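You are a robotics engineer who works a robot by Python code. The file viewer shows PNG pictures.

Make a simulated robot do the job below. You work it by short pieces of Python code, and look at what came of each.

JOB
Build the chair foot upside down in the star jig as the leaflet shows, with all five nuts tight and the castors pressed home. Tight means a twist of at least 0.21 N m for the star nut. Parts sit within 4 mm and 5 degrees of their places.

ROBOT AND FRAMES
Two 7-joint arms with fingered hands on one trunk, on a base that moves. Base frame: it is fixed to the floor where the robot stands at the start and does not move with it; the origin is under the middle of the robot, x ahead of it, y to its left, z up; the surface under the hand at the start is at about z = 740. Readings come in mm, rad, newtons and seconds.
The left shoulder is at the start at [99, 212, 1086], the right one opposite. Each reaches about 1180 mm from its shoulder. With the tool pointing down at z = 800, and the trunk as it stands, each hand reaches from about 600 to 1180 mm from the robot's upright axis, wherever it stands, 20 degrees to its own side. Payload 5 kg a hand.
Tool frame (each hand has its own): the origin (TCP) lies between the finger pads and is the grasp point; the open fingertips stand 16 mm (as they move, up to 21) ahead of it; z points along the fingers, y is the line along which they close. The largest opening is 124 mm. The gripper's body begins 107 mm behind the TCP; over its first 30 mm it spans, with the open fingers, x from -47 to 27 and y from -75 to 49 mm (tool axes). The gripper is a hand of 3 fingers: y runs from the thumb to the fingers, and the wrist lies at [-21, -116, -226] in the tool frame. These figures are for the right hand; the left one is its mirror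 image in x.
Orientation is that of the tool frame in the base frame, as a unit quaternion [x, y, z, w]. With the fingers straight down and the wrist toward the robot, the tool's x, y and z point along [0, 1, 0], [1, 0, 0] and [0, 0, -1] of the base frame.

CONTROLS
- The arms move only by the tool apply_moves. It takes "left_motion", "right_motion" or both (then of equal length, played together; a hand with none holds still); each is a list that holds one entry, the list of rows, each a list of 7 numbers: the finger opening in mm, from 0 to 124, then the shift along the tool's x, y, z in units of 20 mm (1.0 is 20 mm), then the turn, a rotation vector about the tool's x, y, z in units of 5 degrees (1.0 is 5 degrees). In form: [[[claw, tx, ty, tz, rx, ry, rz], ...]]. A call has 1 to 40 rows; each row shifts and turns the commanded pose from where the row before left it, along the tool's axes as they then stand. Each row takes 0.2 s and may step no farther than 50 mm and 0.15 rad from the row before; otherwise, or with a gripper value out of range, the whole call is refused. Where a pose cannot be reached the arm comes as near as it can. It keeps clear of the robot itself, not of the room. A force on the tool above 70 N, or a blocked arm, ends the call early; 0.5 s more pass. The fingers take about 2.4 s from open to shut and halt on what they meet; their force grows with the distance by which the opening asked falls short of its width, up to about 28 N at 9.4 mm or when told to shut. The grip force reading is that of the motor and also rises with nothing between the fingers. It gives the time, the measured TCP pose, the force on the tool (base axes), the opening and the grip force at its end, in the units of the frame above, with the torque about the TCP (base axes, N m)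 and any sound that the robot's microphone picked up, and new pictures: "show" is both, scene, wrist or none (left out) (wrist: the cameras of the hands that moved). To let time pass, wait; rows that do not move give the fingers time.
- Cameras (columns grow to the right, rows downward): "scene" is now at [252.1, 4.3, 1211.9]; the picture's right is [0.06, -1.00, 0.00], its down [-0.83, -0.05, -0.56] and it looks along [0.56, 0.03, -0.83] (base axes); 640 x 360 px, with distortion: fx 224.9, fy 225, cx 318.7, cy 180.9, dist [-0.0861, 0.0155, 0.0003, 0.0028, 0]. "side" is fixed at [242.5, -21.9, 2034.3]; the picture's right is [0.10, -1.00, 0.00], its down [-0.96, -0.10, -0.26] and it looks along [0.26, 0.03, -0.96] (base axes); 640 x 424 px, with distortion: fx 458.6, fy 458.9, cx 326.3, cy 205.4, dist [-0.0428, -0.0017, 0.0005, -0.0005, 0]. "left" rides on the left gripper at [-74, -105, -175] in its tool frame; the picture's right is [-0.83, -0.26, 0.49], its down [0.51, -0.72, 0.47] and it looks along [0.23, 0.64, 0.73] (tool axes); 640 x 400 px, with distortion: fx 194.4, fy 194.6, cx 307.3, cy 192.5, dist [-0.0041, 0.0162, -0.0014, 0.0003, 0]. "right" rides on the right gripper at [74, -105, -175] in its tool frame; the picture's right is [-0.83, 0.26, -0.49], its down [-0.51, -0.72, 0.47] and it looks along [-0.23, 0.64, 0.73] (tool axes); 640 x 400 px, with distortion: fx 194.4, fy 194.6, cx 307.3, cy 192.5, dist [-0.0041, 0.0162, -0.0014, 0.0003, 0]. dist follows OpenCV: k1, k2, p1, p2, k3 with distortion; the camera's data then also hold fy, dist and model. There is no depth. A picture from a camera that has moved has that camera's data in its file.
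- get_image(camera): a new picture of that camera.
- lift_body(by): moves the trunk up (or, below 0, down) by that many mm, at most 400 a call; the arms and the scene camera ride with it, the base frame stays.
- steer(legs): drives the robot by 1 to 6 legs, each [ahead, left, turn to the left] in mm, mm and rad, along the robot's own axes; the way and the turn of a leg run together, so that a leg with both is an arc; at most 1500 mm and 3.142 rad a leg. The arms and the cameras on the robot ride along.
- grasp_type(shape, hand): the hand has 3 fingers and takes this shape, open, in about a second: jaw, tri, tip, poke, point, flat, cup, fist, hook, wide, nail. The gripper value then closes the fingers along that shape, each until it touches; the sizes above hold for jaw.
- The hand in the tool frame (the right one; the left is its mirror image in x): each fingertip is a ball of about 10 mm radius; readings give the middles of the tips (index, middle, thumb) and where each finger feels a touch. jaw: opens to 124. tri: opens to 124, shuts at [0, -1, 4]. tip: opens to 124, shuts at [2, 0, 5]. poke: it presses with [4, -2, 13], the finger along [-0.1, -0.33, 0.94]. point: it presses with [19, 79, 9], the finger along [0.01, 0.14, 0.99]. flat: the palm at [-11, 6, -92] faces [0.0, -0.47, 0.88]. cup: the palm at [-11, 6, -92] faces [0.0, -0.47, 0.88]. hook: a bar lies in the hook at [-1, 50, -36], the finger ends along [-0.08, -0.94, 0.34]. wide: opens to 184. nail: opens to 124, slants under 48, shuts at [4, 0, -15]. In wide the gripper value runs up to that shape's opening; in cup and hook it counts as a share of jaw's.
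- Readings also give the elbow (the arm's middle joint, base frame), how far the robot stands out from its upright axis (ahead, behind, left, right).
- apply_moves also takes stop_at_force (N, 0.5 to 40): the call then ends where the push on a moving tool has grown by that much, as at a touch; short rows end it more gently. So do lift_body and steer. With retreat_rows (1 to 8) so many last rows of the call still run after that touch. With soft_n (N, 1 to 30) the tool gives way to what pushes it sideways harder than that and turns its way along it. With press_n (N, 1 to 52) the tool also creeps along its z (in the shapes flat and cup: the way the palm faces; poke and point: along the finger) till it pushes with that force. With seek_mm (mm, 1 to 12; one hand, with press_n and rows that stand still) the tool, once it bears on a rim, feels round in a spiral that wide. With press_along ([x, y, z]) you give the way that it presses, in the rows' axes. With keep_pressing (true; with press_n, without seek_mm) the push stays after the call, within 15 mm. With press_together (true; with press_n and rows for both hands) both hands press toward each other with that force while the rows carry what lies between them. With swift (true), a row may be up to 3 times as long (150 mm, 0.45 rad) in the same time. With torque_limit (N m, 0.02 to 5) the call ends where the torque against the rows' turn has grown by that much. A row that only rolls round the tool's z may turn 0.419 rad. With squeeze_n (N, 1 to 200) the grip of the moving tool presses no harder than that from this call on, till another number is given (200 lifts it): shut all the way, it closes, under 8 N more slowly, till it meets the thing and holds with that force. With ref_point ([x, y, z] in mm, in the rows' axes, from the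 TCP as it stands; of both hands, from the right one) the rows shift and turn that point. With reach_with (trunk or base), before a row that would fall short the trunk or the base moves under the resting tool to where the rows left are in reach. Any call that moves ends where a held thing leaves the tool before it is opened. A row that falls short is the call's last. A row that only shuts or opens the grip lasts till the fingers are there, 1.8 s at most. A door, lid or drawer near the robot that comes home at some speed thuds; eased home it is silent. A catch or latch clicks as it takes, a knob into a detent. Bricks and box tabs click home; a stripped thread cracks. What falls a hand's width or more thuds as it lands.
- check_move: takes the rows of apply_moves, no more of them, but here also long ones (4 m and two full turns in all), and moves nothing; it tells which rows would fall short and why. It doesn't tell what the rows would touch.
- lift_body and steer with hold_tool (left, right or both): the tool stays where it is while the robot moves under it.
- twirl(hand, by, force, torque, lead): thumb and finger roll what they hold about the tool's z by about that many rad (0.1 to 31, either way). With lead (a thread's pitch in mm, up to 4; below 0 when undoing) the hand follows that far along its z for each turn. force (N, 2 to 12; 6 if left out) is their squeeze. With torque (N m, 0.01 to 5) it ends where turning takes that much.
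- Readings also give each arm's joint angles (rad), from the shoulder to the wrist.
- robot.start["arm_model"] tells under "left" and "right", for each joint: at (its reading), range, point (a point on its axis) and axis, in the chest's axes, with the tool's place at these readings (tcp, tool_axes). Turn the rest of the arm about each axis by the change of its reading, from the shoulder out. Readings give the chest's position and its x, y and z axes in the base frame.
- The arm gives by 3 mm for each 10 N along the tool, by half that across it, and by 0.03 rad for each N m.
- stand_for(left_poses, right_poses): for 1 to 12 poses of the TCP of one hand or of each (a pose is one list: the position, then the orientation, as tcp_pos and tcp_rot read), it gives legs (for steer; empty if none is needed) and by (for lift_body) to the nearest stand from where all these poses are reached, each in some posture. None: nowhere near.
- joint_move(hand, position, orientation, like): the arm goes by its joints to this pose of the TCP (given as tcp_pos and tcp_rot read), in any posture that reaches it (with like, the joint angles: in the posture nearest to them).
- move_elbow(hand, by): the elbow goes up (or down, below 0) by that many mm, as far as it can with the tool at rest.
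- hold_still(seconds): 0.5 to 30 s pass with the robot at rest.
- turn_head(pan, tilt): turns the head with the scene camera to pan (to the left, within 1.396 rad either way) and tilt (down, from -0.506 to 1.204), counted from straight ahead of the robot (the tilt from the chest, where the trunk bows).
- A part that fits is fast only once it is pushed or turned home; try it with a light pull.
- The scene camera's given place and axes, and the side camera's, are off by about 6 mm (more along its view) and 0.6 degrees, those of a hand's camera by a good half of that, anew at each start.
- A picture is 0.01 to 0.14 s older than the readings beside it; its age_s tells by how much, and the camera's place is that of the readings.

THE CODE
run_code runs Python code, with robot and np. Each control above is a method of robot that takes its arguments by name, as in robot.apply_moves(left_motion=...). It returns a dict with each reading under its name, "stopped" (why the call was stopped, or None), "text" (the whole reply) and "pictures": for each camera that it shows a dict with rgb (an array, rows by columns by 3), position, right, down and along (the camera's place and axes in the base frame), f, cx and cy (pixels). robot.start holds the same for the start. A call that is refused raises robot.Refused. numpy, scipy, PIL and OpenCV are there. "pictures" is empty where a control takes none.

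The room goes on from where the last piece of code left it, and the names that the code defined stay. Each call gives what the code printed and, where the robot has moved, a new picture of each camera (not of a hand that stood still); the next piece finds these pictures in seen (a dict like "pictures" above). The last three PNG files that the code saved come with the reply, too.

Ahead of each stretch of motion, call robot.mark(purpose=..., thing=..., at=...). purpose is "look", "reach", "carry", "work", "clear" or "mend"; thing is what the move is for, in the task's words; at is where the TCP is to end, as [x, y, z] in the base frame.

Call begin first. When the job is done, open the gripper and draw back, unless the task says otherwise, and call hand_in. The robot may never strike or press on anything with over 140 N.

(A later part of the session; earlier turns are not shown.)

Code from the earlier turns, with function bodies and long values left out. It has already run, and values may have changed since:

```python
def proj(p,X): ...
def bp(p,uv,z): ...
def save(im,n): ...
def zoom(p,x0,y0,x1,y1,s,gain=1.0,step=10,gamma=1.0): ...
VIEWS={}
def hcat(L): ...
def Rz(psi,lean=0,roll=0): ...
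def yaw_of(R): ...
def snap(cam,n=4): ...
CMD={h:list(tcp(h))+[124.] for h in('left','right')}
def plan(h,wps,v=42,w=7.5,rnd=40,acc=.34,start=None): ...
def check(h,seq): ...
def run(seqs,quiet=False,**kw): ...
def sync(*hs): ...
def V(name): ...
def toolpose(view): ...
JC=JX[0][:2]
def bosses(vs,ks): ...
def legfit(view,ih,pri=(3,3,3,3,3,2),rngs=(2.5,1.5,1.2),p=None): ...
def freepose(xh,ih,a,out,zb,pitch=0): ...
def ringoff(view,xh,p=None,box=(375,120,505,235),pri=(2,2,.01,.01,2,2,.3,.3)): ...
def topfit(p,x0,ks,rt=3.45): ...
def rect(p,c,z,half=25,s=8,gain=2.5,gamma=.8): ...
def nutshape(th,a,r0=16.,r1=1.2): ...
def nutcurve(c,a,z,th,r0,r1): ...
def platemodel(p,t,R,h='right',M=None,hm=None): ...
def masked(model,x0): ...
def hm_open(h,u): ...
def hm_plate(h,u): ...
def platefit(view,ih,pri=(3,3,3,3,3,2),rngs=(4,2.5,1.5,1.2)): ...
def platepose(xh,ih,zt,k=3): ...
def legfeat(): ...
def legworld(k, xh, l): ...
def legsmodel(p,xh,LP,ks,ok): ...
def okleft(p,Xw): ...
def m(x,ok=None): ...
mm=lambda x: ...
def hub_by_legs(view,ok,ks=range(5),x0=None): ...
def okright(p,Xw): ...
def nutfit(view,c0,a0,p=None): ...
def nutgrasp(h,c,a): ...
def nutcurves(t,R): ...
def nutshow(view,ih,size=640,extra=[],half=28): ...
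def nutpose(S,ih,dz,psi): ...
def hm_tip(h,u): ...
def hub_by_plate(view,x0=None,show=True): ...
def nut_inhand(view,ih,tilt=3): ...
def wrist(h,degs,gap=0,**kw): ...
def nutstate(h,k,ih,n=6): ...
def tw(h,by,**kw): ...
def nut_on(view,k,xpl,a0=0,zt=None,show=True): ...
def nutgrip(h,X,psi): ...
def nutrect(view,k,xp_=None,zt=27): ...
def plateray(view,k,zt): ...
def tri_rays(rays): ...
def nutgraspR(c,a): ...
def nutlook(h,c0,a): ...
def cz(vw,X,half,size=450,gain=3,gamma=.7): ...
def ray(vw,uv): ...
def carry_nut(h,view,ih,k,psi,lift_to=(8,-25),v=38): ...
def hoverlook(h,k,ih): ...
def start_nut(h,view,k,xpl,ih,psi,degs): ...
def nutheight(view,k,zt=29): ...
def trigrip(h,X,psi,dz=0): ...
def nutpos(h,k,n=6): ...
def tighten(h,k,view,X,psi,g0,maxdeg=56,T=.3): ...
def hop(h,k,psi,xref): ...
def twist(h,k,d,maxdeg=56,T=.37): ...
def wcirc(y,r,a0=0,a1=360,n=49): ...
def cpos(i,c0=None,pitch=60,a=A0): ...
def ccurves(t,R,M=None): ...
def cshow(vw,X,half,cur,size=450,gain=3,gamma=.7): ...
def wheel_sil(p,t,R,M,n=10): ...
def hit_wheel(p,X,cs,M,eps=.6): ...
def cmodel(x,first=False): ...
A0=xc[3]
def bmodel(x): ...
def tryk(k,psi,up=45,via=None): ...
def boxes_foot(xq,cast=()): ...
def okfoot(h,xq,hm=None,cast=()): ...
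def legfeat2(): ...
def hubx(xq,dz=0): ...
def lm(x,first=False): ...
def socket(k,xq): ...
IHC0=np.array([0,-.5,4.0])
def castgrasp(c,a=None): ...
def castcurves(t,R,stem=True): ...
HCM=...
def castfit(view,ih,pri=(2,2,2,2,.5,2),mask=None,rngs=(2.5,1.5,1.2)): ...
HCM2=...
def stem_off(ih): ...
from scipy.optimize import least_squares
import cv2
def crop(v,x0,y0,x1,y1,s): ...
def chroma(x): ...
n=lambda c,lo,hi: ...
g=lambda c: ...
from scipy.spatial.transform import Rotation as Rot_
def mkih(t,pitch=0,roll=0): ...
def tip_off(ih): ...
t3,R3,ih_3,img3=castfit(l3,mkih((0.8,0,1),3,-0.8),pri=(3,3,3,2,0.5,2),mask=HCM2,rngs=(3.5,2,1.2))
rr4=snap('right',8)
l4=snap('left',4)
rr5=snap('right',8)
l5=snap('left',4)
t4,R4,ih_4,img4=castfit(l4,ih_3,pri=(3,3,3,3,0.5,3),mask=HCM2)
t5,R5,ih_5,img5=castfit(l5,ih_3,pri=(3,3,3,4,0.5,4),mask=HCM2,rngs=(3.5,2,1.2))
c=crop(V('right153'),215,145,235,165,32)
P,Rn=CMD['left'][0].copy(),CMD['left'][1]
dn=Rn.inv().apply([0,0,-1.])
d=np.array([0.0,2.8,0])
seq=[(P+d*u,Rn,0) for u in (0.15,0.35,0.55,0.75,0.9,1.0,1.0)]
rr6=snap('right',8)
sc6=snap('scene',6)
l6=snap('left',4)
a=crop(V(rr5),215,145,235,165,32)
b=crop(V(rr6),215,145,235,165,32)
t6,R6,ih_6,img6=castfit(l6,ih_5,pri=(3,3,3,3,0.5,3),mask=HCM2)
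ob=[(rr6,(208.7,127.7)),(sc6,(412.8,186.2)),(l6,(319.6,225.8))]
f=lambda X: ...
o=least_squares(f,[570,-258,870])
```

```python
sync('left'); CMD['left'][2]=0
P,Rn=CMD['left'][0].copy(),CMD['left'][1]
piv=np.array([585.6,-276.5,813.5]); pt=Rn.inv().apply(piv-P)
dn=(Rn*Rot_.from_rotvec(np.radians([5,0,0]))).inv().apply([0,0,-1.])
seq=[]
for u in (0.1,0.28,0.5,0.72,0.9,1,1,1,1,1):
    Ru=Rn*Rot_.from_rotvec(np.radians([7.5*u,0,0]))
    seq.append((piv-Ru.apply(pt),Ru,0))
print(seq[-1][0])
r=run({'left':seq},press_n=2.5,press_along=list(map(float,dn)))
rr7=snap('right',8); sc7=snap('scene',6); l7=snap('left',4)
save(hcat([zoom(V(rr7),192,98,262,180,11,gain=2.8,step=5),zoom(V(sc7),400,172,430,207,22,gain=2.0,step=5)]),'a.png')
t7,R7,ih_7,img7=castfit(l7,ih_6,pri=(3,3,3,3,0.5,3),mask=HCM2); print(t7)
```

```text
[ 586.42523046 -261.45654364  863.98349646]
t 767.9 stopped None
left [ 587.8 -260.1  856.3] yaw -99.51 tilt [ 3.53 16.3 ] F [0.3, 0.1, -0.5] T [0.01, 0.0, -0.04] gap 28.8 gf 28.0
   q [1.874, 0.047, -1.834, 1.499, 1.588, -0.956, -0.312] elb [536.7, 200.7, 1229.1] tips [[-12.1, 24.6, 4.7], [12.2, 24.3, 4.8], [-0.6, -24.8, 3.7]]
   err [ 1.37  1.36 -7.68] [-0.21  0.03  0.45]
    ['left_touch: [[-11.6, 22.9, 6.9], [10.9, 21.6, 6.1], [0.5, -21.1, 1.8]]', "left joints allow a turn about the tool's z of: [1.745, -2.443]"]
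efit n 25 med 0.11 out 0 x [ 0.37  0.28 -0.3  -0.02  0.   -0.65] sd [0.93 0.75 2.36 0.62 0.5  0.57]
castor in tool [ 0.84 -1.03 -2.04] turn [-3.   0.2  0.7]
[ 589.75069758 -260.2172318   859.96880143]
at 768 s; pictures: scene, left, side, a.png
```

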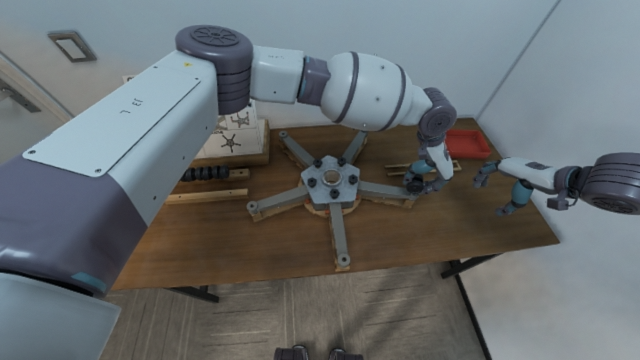

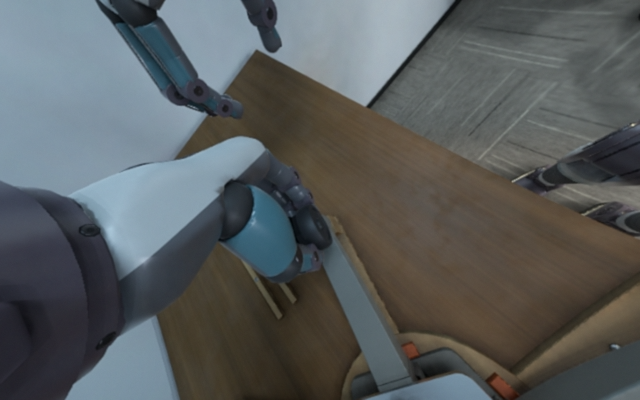

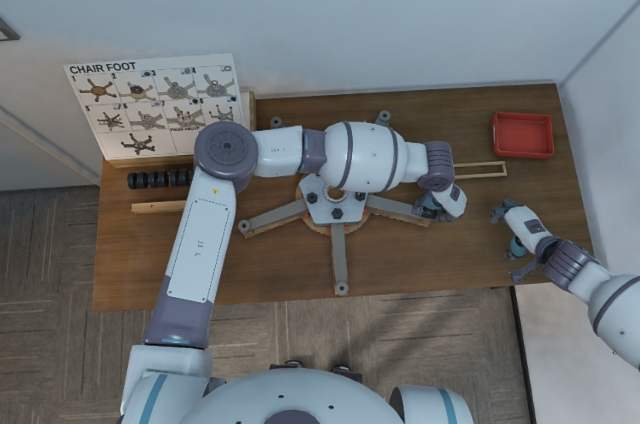

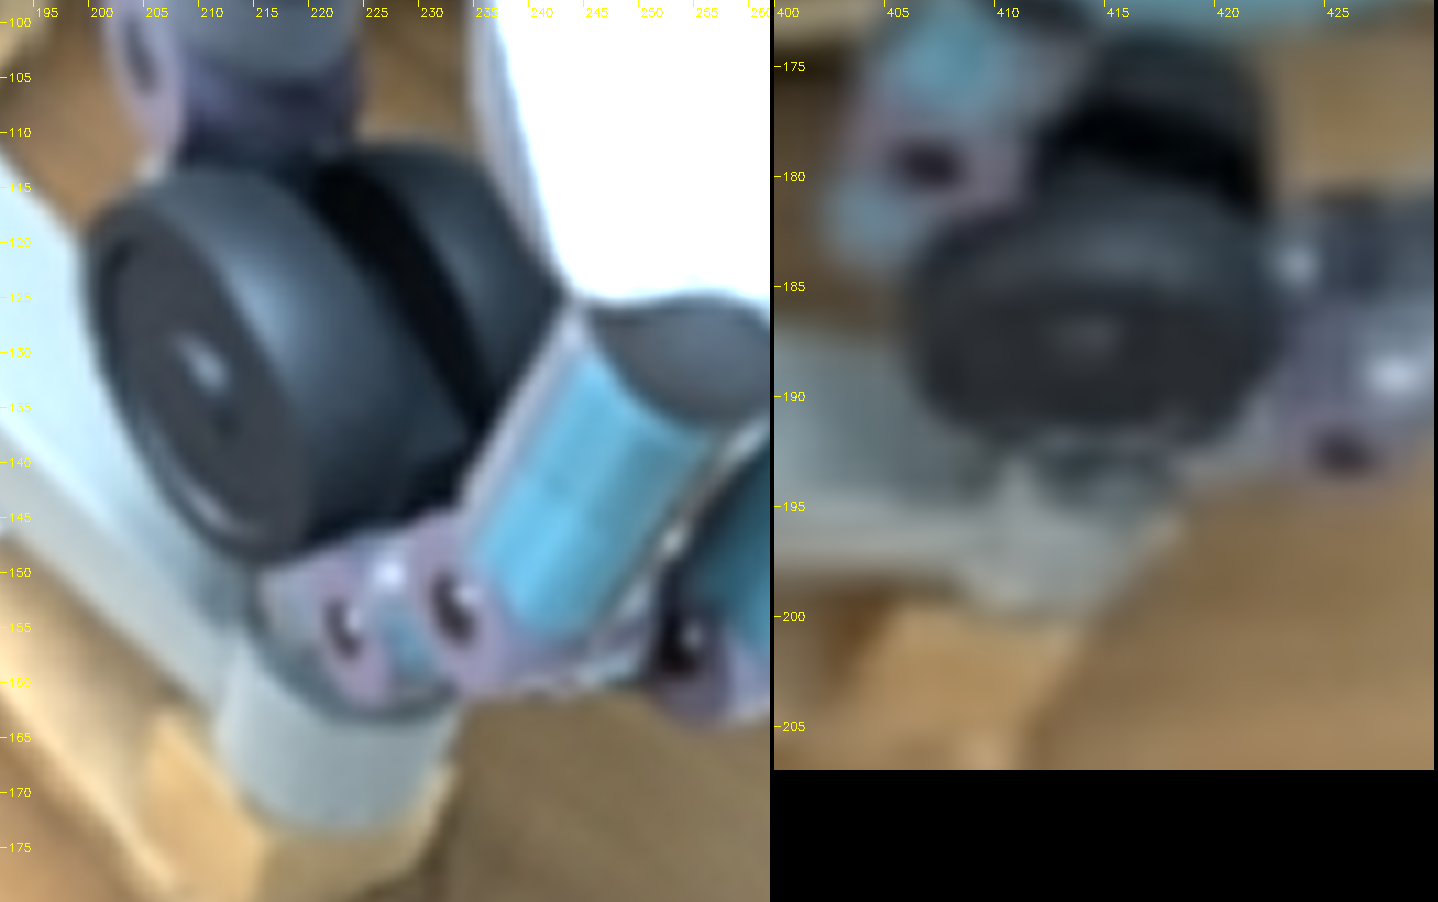

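```python
robot.mark(purpose='work',thing='castor',at=[588,-260,847])
sync('left'); CMD['left'][2]=0
P,Rn=CMD['left'][0].copy(),CMD['left'][1]
seq=[(P+np.array([0,0,-z]),Rn,0) for z in (1,2.6,4.2,5.8,7.4,9,10.5,12)]
r=run({'left':seq},stop_at_force=6)
rr8=snap('right',6); sc8=snap('scene',6); l8=snap('left',4)
save(hcat([zoom(V(rr8),192,98,262,180,11,gain=2.8,step=5),zoom(V(sc8),400,172,430,207,22,gain=2.0,step=5)]),'a.png')
t8,R8,ih_8,img8=castfit(l8,ih_7,pri=(3,3,3,3,0.5,3),mask=HCM2); print(t8)
```

```text
t 769.8 stopped None
left [ 586.2 -261.3  846.8] yaw -99.65 tilt [ 3.45 16.43] F [-0.6, -0.5, 3.3] T [0.23, 0.01, 0.01] gap 28.8 gf 27.6
   q [1.861, 0.042, -1.84, 1.485, 1.578, -0.953, -0.316] elb [535.8, 198.3, 1219.3] tips [[-11.8, 23.5, 5.3], [12.2, 24.3, 4.8], [1.5, -25.2, 2.9]]
   err [-1.6 -1.2  2.5] [ 0.14  0.12 -0.1 ]
    ['left_touch: [[-11.0, 22.6, 6.9], [11.2, 20.7, 6.3], [1.6, -21.0, 1.4]]', "left joints allow a turn about the tool's z of: [1.745, -2.443]", 'heard: snap']
efit n 26 med 0.15 out 0 x [-0.41  0.02  1.78 -0.49 -0.   -0.04] sd [1.   0.82 2.53 0.66 0.5  0.62]
castor in tool [ 0.86 -1.53 -3.79] turn [-3.  -0.3  0.7]
[ 587.11837204 -261.86361827  850.30810876]
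at 770 s; pictures: scene, left, side, a.png
```

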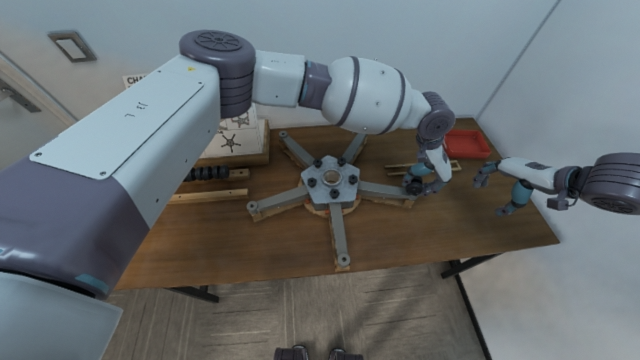

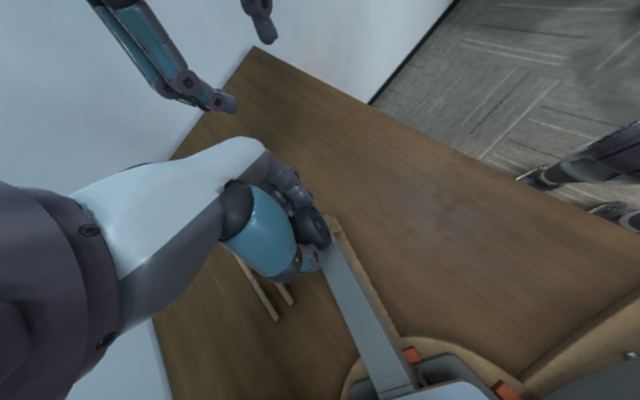

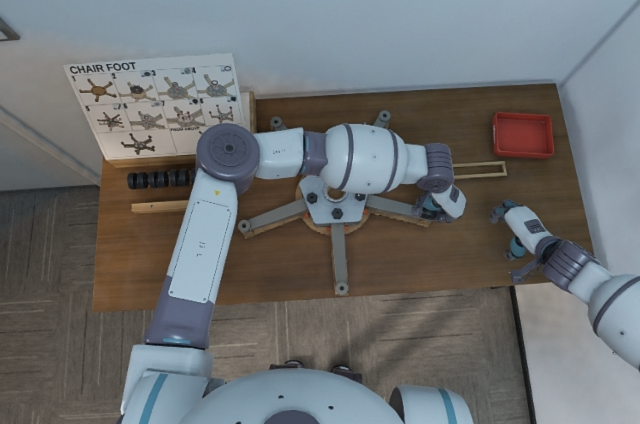

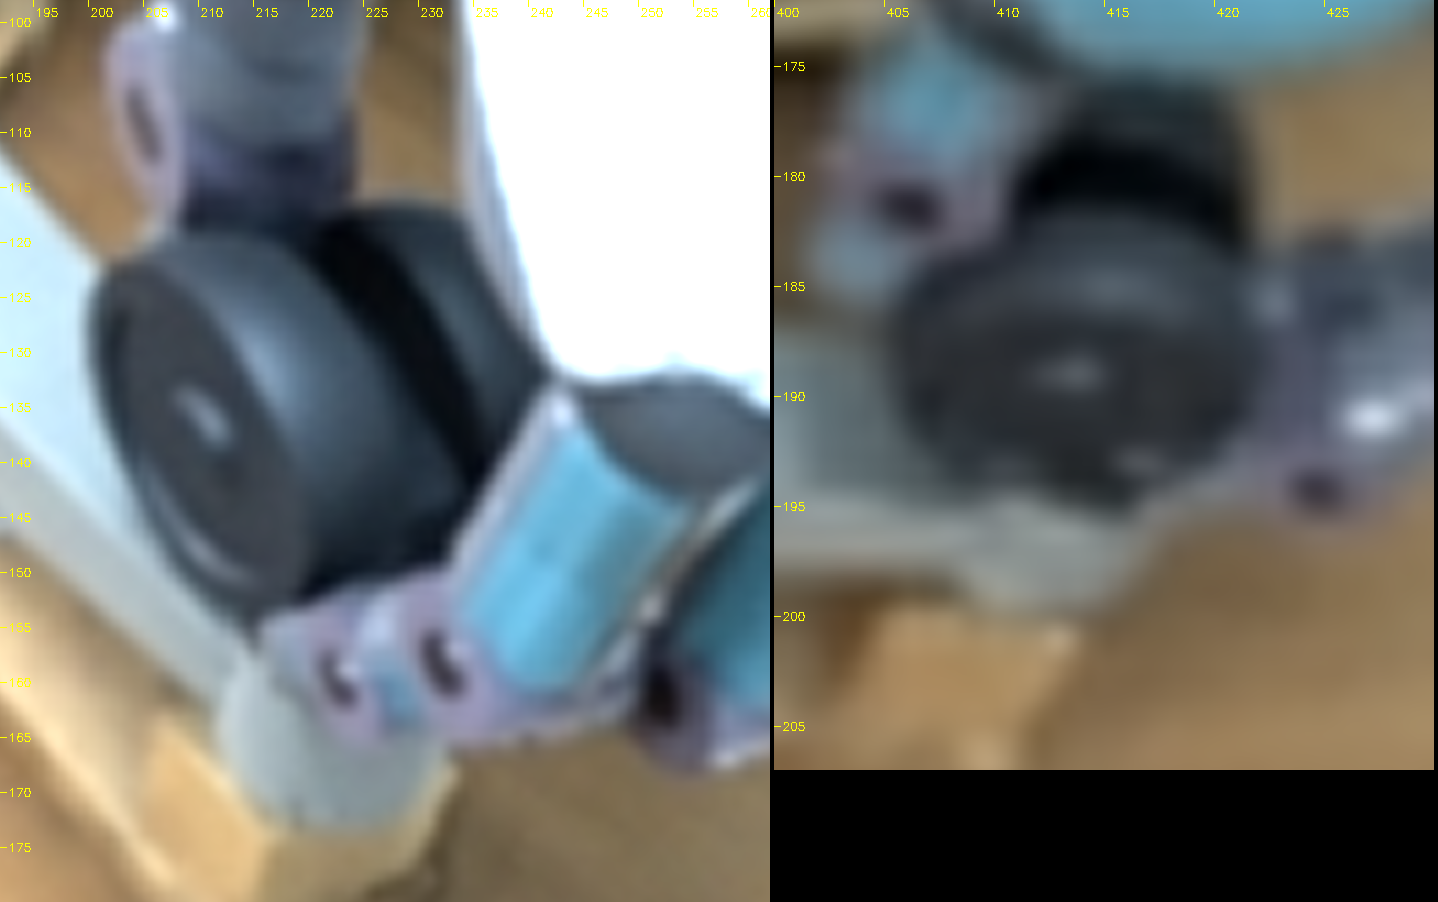

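```python
P,Rn=CMD['left'][0].copy(),CMD['left'][1]
seq=[(P+np.array([0,0,z]),Rn,0) for z in (1,2.2,3.4,4.4,5.0)]
r=run({'left':seq},stop_at_force=7.5)
l9=snap('left',3); rr9=snap('right',4)
t9,R9,ih_9,img9=castfit(l9,ih_8,pri=(3,3,3,3,0.5,3),mask=HCM2); print(t9)
save(hcat([zoom(V(rr8),192,98,262,180,10,gain=2.8,step=5),zoom(V(rr9),192,98,262,180,10,gain=2.8,step=5)]),'a.png')
```

```text
t 771.2 stopped None
left [ 586.6 -260.7  846.9] yaw -99.64 tilt [ 3.58 16.64] F [-0.3, -2.6, -7.2] T [0.26, 0.05, 0.02] gap 28.4 gf 28.0
   q [1.862, 0.042, -1.838, 1.487, 1.578, -0.958, -0.314] elb [534.7, 198.6, 1221.0] tips [[-12.1, 24.0, 4.6], [11.5, 25.0, 4.4], [0.8, -23.5, 3.5]]
   err [-1.2 -0.6 -2.4] [ 0.36 -0.01 -0.12]
    ['left_touch: [[-10.9, 23.2, 5.9], [10.9, 21.6, 5.5], [1.3, -20.7, 2.3]]', "left joints allow a turn about the tool's z of: [1.745, -2.443]"]
efit n 24 med 0.10 out 0 x [ 0.38 -0.07  0.06  0.01 -0.   -0.35] sd [0.96 0.81 2.39 0.62 0.5  0.66]
castor in tool [ 0.78 -1.16 -3.86] turn [-3.  -0.2  1.1]
[ 589.44924672 -260.12531869  850.87428896]
at 771 s; pictures: scene, side, a.png
```

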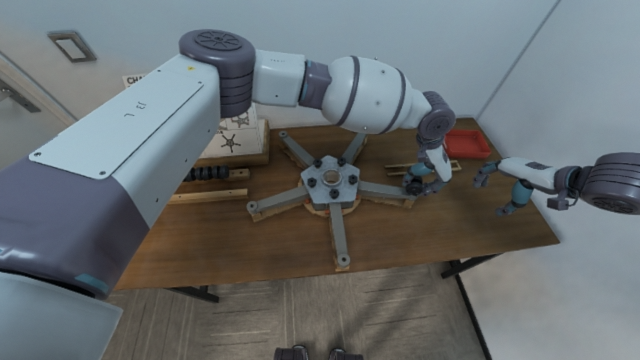

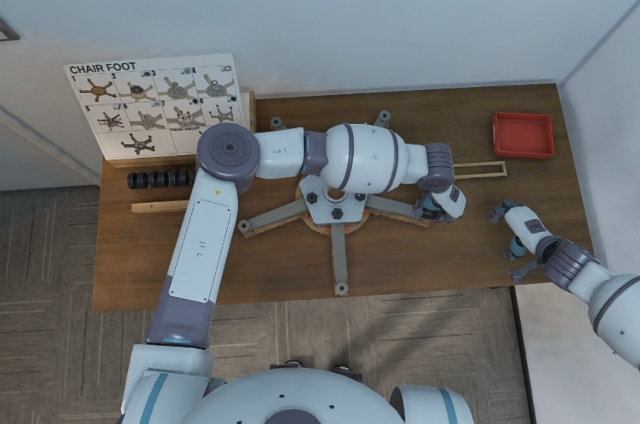

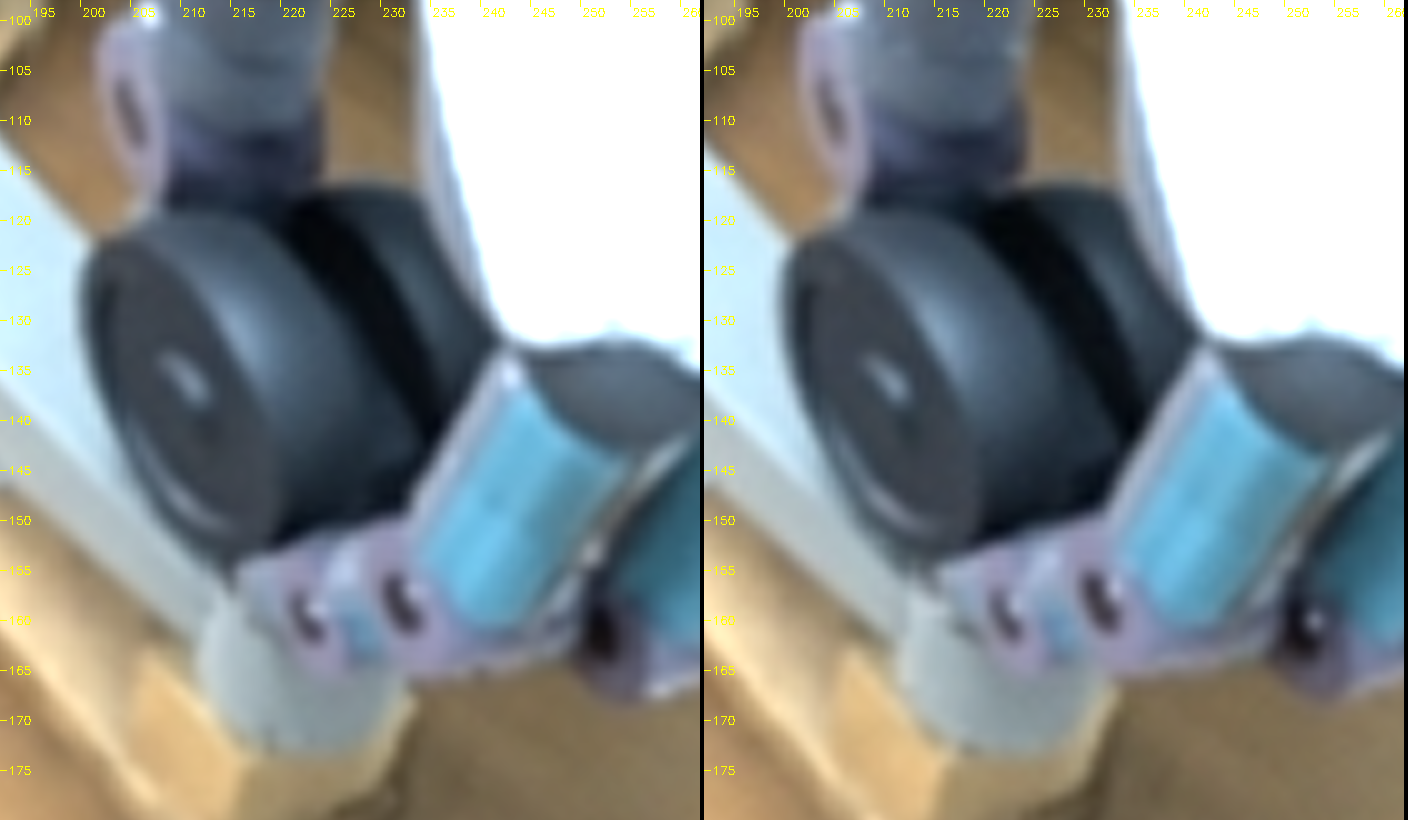

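```python
print(cpos(1), castgrasp(cpos(1)), IHC0)
sync('left'); CMD['left'][2]=0
P,Rn=CMD['left'][0].copy(),CMD['left'][1]
def grasp_pose(i,ih=(0.5,1.0,4.6)):
    R=Rz(A0); return np.array(cpos(i))-R.apply(ih),R
G,RG=grasp_pose(1); print(G)
Ru=Rn*Rot_.from_rotvec(np.radians([-7,0,0]))
rel=[(P.copy(),Rn,68)]
seq=plan('left',[((P[0],P[1]-1,897),Ru,68,25),((594,-215,917),Rz(-92),66),((G[0]-2,G[1]-50,872),Rz(4),60),((G[0],G[1],853),RG,60,25),(G,RG,60,14)],rnd=30,start=(P.copy(),Rn,68))
for p,R,g in seq: print(np.round(p,1), round(yaw_of(R),1), round(g,1), np.round(R.apply([0,0,1]),2))
print(check('left',rel+seq))
```

```text
[634.29499352 379.58592736 798.88003217] (array([634.78827172, 379.6676379 , 802.88003217]), Rotation.from_matrix(array([[-0.16342108,  0.98655641,  0.        ],
                            [ 0.98655641,  0.16342108,  0.        ],
                            [ 0.        ,  0.        , -1.        ]]))) [ 0.  -0.5  4. ]
[633.39014764 378.92922808 803.48003217]
[ 586.6 -260.8  853.5] -99.6 68.0 [ 0.06  0.28 -0.96]
[ 586.6 -261.2  873.1] -99.7 68.0 [ 0.05  0.23 -0.97]
[ 587.7 -254.8  894.6] -99.4 67.9 [ 0.04  0.17 -0.99]
[ 590.2 -239.1  906.7] -96.0 67.0 [ 0.02  0.09 -1.  ]
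[ 593.9 -210.6  914.2] -91.5 66.0 [ 0.  0. -1.]
[ 597.  -171.4  913.4] -84.3 65.5 [ 0.  0. -1.]
[ 599.8 -131.3  910.1] -77.2 65.1 [ 0.  0. -1.]
[602.5 -91.1 906.8] -70.1 64.6 [ 0.  0. -1.]
[605.3 -51.  903.4] -63.1 64.2 [ 0.  0. -1.]
[608.  -10.9 900.1] -56.0 63.7 [ 0.  0. -1.]
[610.8  29.2 896.8] -48.9 63.3 [ 0.  0. -1.]
[613.5  69.4 893.5] -41.8 62.9 [ 0.  0. -1.]
[616.3 109.5 890.2] -34.7 62.4 [ 0.  0. -1.]
[619.1 149.6 886.8] -27.6 62.0 [ 0.  0. -1.]
[621.8 189.7 883.5] -20.6 61.5 [ 0.  0. -1.]
[624.6 229.9 880.2] -13.5 61.1 [ 0.  0. -1.]
[627.3 270.  876.9] -6.4 60.7 [ 0.  0. -1.]
[629.9 308.2 873.5] 0.4 60.2 [ 0.  0. -1.]
[631.5 334.5 868.6] 4.7 60.0 [ 0.  0. -1.]
[632.5 357.3 861.1] 7.1 60.0 [ 0.  0. -1.]
[633.1 372.7 849.1] 9.4 60.0 [ 0.  0. -1.]
[633.4 378.1 836.9] 9.4 60.0 [ 0.  0. -1.]
[633.4 378.9 823.5] 9.4 60.0 [ 0.  0. -1.]
[633.4 378.9 810.1] 9.4 60.0 [ 0.  0. -1.]
[633.4 378.9 803.5] 9.4 60.0 [ 0.  0. -1.]
every row is in reach
left fingertips at the last pose, as now bent (base frame): [[660.0, 371.0, 799.0], [656.0, 394.0, 799.0], [610.0, 376.0, 801.0]]
at 771 s; pictures: scene, side
```

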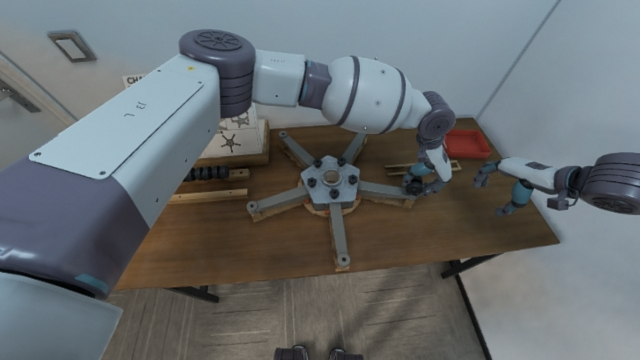

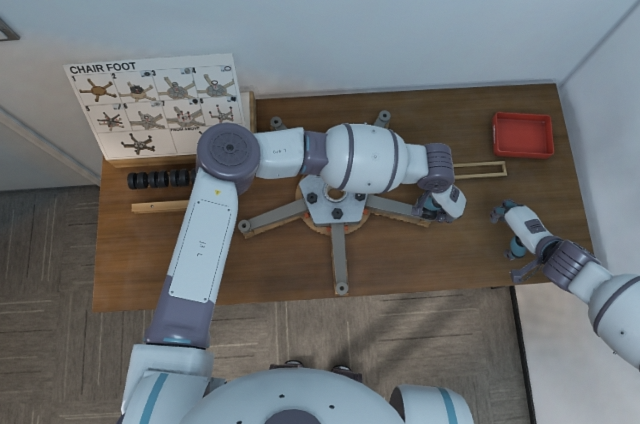

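```python
CMD['left'][0]=np.array([587.8,-260.1,849.3])
robot.mark(purpose='clear',thing='castor',at=[587,-261,897])
r=run({'left':[(P+np.array([0.5,0,0.3]),Rn,68)]},quiet=True)
robot.mark(purpose='reach',thing='castor',at=[float(x) for x in np.round(G)])
r=run({'left':seq})
l=snap('left',4); rr=snap('right',6); sd=snap('side',6)
t,R,ih,img=castfit(l,mkih((0.5,1.0,4.6)),mask=HCM); print(t)
save(hcat([img,zoom(V(rr),192,98,262,180,7,gain=2.4,step=5)]),'a.png')
save(zoom(V(l),200,100,420,330,4,gain=1.8,step=20),'b.png')
bosses(sd,[0,2,3,4])
```

```text
t 777.5 stopped None
left [632.9 378.8 802. ] yaw 9.33 tilt [-0.24 -0.1 ] F [0.1, 0.3, -0.1] T [0.02, -0.03, 0.0] gap 60.0 gf 0.0
   q [1.56, 1.262, -1.698, 2.019, 0.524, -0.918, 1.365] elb [220.8, 656.9, 1212.2] tips [[-11.9, 38.5, 4.6], [13.0, 39.9, 5.0], [-0.2, -41.5, 2.8]]
   err [-0.49 -0.13 -1.48] [-0.1   0.24 -0.07]
    ["left joints allow a turn about the tool's z of: [0.698, -1.92]"]
efit n 42 med 0.25 out 3 x [-1.4   0.66  2.16 -0.5  -0.    0.07] sd [0.91 0.68 1.99 0.59 0.5  0.57]
castor in tool [ 1.16 -0.4   2.44] turn [-0.  -0.5 -0.1]
[633.05323001 379.25597639 798.60481027]
boss 0 off [-1.   0.7] 10.7
boss 2 off [ 1.9 -2.5] 10.3
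boss 3 off [ 1.9 -0.8] 10.4
boss 4 off [-1.6 -1.4] 10.3
at 777 s; pictures: scene, left, side, a.png, b.png
```

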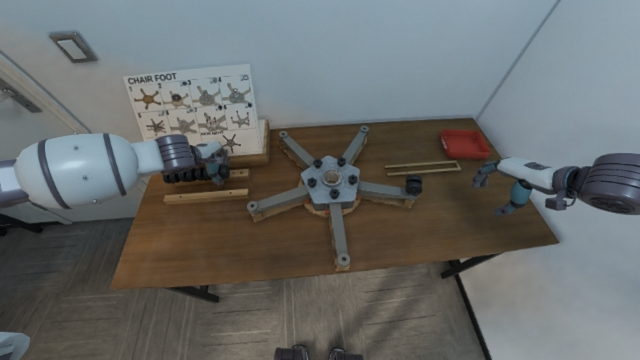

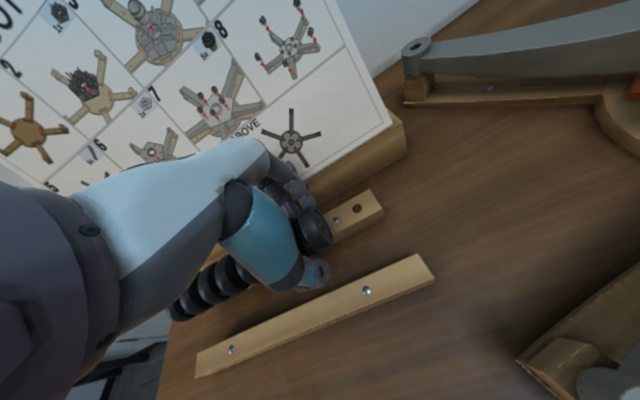

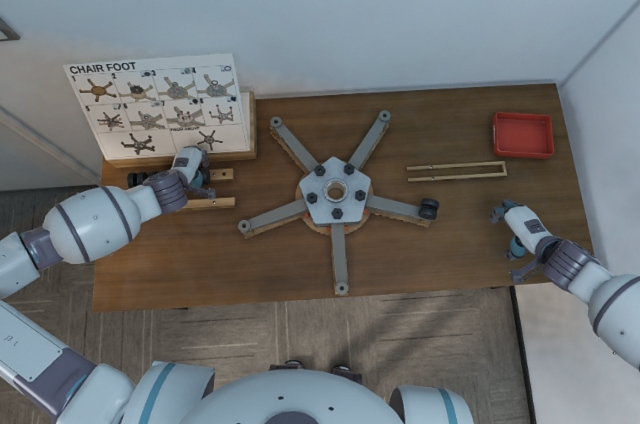

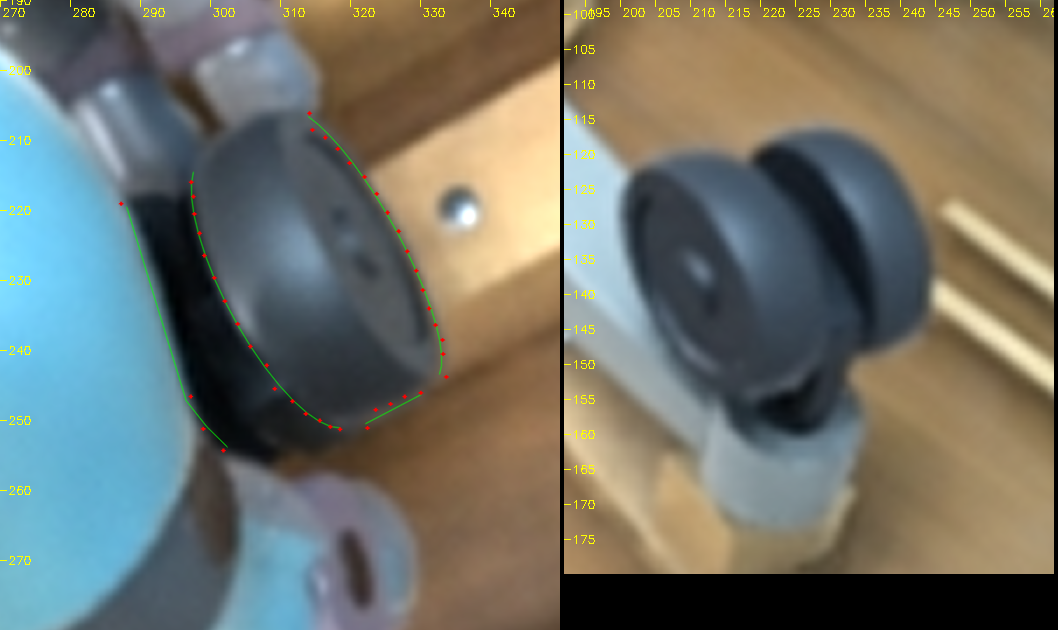

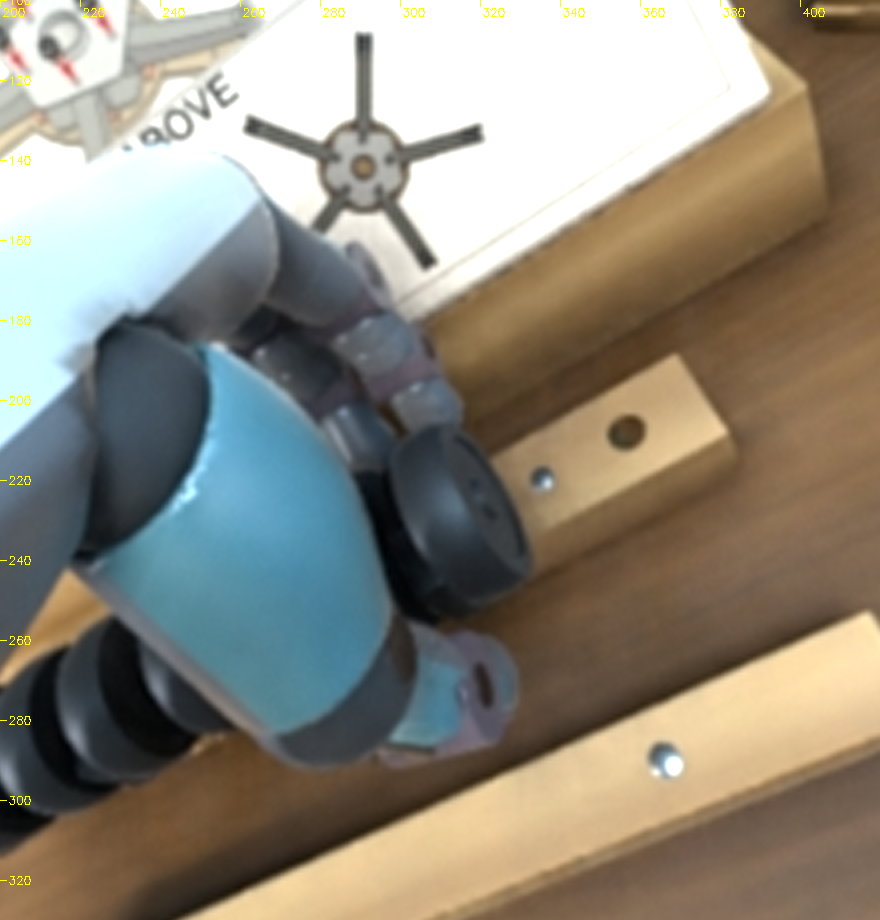

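```python
l=snap('left',10)
save(hcat([zoom(V(l),252,102,332,182,11,gain=1.2,step=10),zoom(V(l),250,5,330,85,11,gain=1.2,step=10)]),'a.png')
print([k for k in VIEWS.keys()][:200])
```

```text
['scene0', 'side0', 'left0', 'right0', 'scene1', 'side2', 'right3', 'side4', 'scene5', 'right6', 'right7', 'right8', 'right9', 'side10', 'scene11', 'right12', 'right13', 'right14', 'left15', 'right16', 'side17', 'scene18', 'left19', 'left20', 'left21', 'right22', 'right23', 'right24', 'right25', 'scene26', 'right27', 'right28', 'right29', 'scene30', 'right31', 'scene32', 'side33', 'right34', 'scene35', 'right36', 'scene37', 'left38', 'right39', 'side40', 'scene41', 'left42', 'scene43', 'side44', 'left45', 'side46', 'left47', 'left48', 'left49', 'left50', 'left51', 'side52', 'left53', 'left54', 'left55', 'left56', 'side57', 'left58', 'left59', 'left60', 'left61', 'left62', 'left63', 'left64', 'side65', 'left66', 'left67', 'side68', 'scene69', 'left70', 'left71', 'left72', 'left73', 'left74', 'side75', 'left76', 'left77', 'left78', 'left79', 'side80', 'left81', 'left82', 'left83', 'left84', 'right85', 'right86', 'side87', 'right88', 'right89', 'right90', 'right91', 'left92', 'left93', 'left94', 'right95', 'left96', 'left97', 'left98', 'left99', 'left100', 'left101', 'side102', 'left103', 'left104', 'left105', 'left106', 'left107', 'right108', 'right109', 'right110', 'right111', 'right112', 'left113', 'left114', 'right115', 'left116', 'right117', 'left118', 'left119', 'left120', 'right121', 'left122', 'right123', 'right124', 'left125', 'left126', 'right127', 'right128', 'right129', 'right130', 'right131', 'left132', 'left133', 'left134', 'left135', 'left136', 'left137', 'left138', 'left139', 'left140', 'left141', 'left142', 'left143', 'right144', 'side145', 'left146', 'left147', 'left148',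 'scene149', 'side150', 'scene151', 'left152', 'right153', 'left154', 'right155', 'scene156', 'right157', 'scene158', 'left159', 'right160', 'scene161', 'left162', 'right163', 'scene164', 'right165', 'scene166', 'left167', 'side168', 'right169', 'scene170', 'left171', 'right172', 'scene173', 'left174', 'right175', 'scene176', 'left177', 'right178', 'scene179', 'left180', 'right181', 'scene182', 'left183', 'left184', 'right185', 'left186', 'right187', 'side188', 'left189']
at 777 s; pictures: a.png
```

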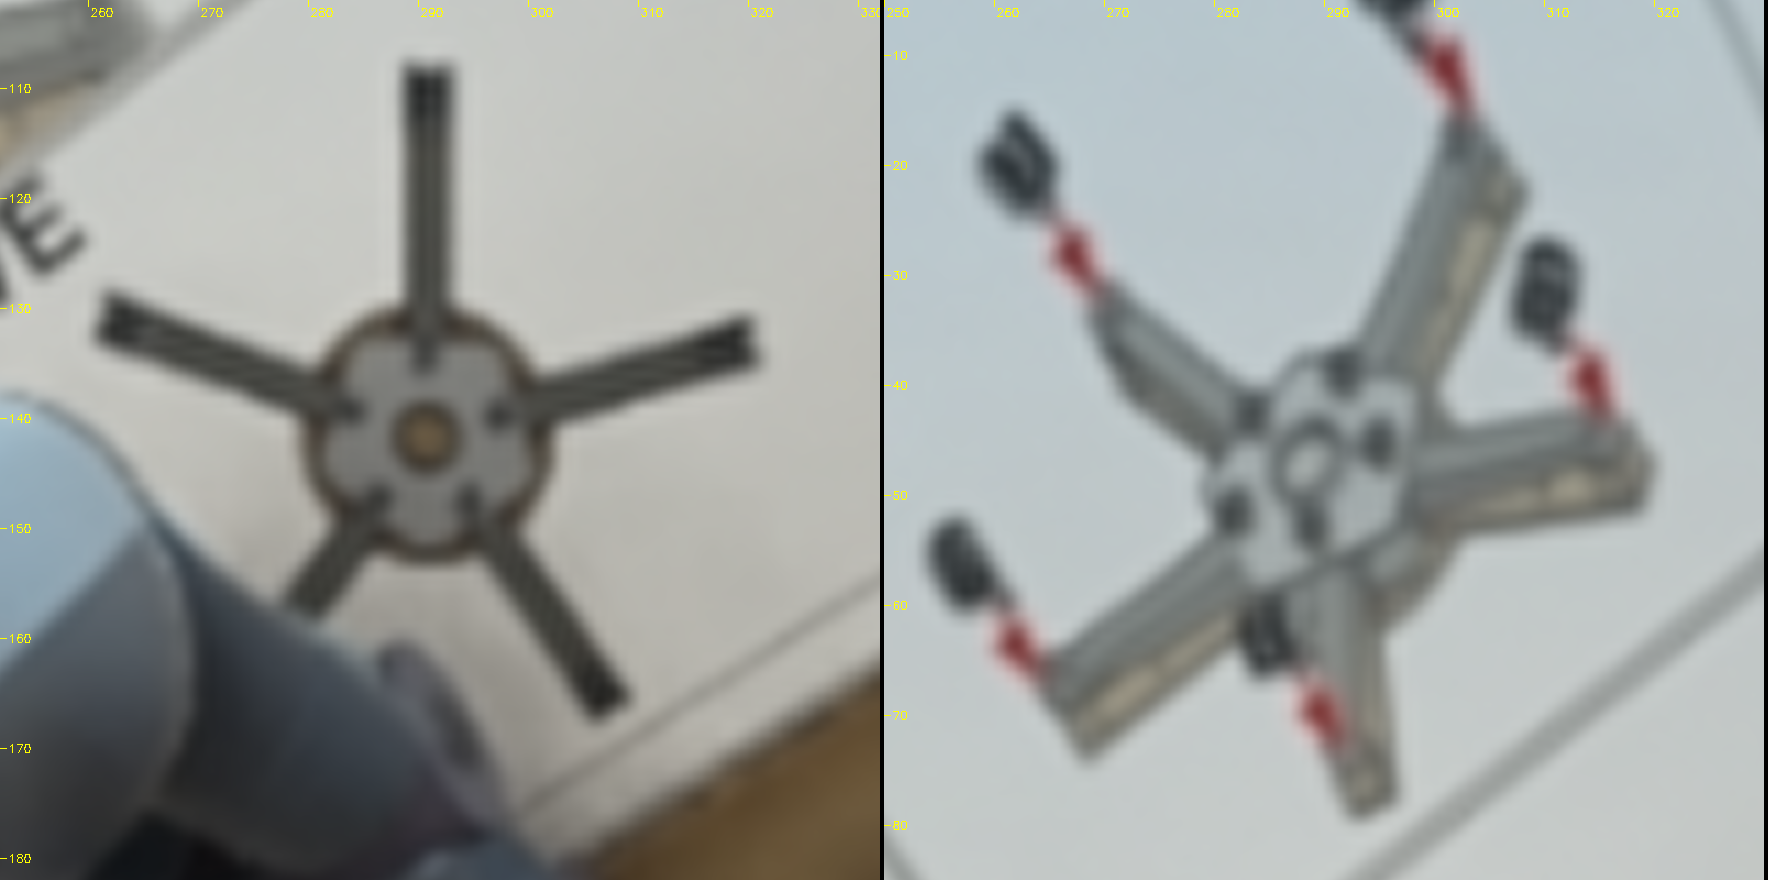

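```python
names=[k for k in VIEWS if k.startswith('left')]
Lc=np.array([745,470,800.])
sel=[]
for k in names:
    v=V(k); d=Lc-v['position']; z=d@v['along']
    if z>50:
        u=np.ravel(proj(v,Lc))
        if 0<u[0]<640 and 0<u[1]<400: sel.append((round(float(np.linalg.norm(d))),k,np.round(u)))
sel.sort(key=lambda x:x[0]); print(sel[:25])
ims=[cv2.resize(V(k)['rgb'],(480,300)) for _,k,_ in sel[:16]]
while len(ims)<16: ims.append(np.zeros((300,480,3),np.uint8))
save(np.vstack([np.hstack(ims[i*4:i*4+4]) for i in range(4)]),'a.png')
```

```text
[(326, 'left186', array([248., 186.])), (326, 'left189', array([248., 186.])), (356, 'left147', array([222., 206.])), (358, 'left146', array([222., 207.])), (375, 'left148', array([238., 214.])), (375, 'left152', array([238., 214.])), (381, 'left19', array([138., 337.])), (407, 'left15', array([182., 331.])), (439, 'left58', array([ 79., 369.])), (441, 'left114', array([180., 179.])), (441, 'left116', array([180., 179.])), (451, 'left76', array([ 96., 314.])), (452, 'left56', array([116., 358.])), (458, 'left113', array([214., 166.])), (460, 'left74', array([126., 307.])), (470, 'left81', array([107., 271.])), (486, 'left79', array([136., 269.])), (489, 'left42', array([135., 263.])), (499, 'left93', array([186., 157.])), (499, 'left94', array([186., 157.])), (506, 'left0', array([329., 161.])), (509, 'left92', array([205., 163.])), (512, 'left38', array([161., 270.])), (540, 'left83', array([178., 158.])), (540, 'left84', array([178., 158.]))]
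at 777 s; pictures: a.png
```

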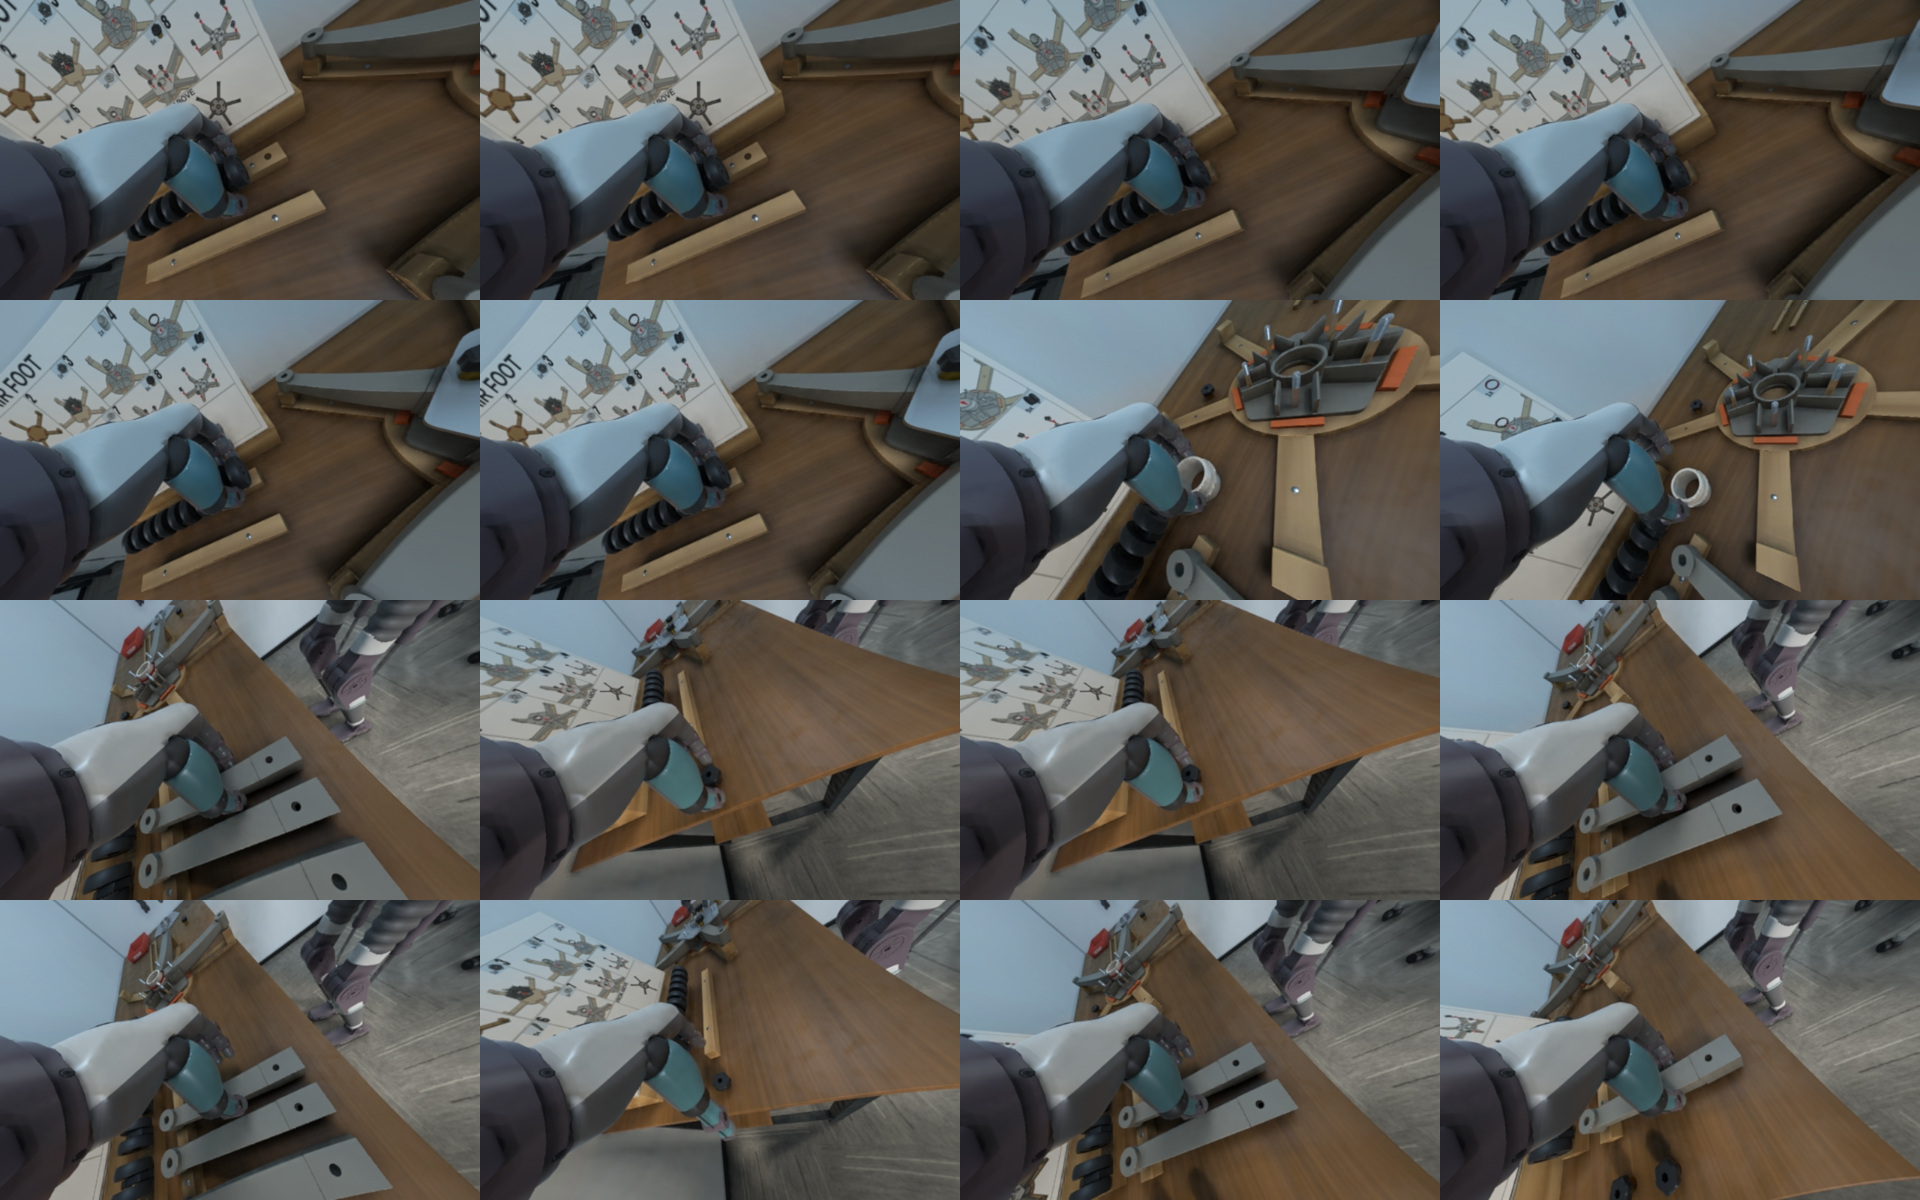

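```python
v=V(l)
ends=np.array([(290.9,108.0),(320.6,133.0),(307.5,166.8),(261.0,131.0),(290.6,141.7)])
angs=[90,18,-54,162]
src=np.array([(np.cos(np.radians(a)),-np.sin(np.radians(a))) for a in angs]+[(0,0)])
H,_=cv2.findHomography((src*400+450).astype(np.float32),ends.astype(np.float32),0)
im=cv2.warpPerspective(v['f32'].astype(np.float32),H,(900,900),flags=cv2.INTER_CUBIC|cv2.WARP_INVERSE_MAP)
im8=np.clip(im*1.8,0,255).astype(np.uint8)
# real foot from side camera, same scale (400 px = 311 mm)
vs=V(sd)
def top(z):
    xs=(np.arange(900)-450)*311/400
    X,Y=np.meshgrid(xs,xs); a=np.radians(-170.6+72*0)
    # picture up = leg 0 direction
    up=np.array([np.cos(a),np.sin(a)]); rt=np.array([up[1],-up[0]])
    W=np.stack([JC[0]+X*rt[0]-Y*up[0],JC[1]+X*rt[1]-Y*up[1],np.full_like(X,z)],-1).reshape(-1,3)
    uv=proj(vs,W).reshape(900,900,2).astype(np.float32)
    return np.clip(cv2.remap(vs['f32'].astype(np.float32),uv[...,0],uv[...,1],cv2.INTER_CUBIC)*1.5,0,255).astype(np.uint8)
save(hcat([im8,top(802.)]),'a.png')
import matplotlib; matplotlib.use('Agg'); import matplotlib.pyplot as plt
fig,ax=plt.subplots(figsize=(12,5))
rs=np.arange(0,445)
g=im.mean(2)
from scipy.ndimage import map_coordinates
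for a in angs:
    ax.plot(rs/400,map_coordinates(g,[450-rs*np.sin(np.radians(a)),450+rs*np.cos(np.radians(a))],order=1),label=str(a))
for a in (54,-18,126,-90):
    ax.plot(rs/400,map_coordinates(g,[450-rs*np.sin(np.radians(a)),450+rs*np.cos(np.radians(a))],order=1),'--')
ax.grid(); ax.set_xticks(np.arange(0,1.15,0.05)); ax.legend(); fig.savefig('b.png')
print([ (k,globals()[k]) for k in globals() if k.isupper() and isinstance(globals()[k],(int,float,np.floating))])
```

```text
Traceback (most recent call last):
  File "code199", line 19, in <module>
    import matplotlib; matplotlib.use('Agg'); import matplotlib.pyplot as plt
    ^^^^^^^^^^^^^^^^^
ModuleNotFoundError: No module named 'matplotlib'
at 777 s; pictures: a.png
```

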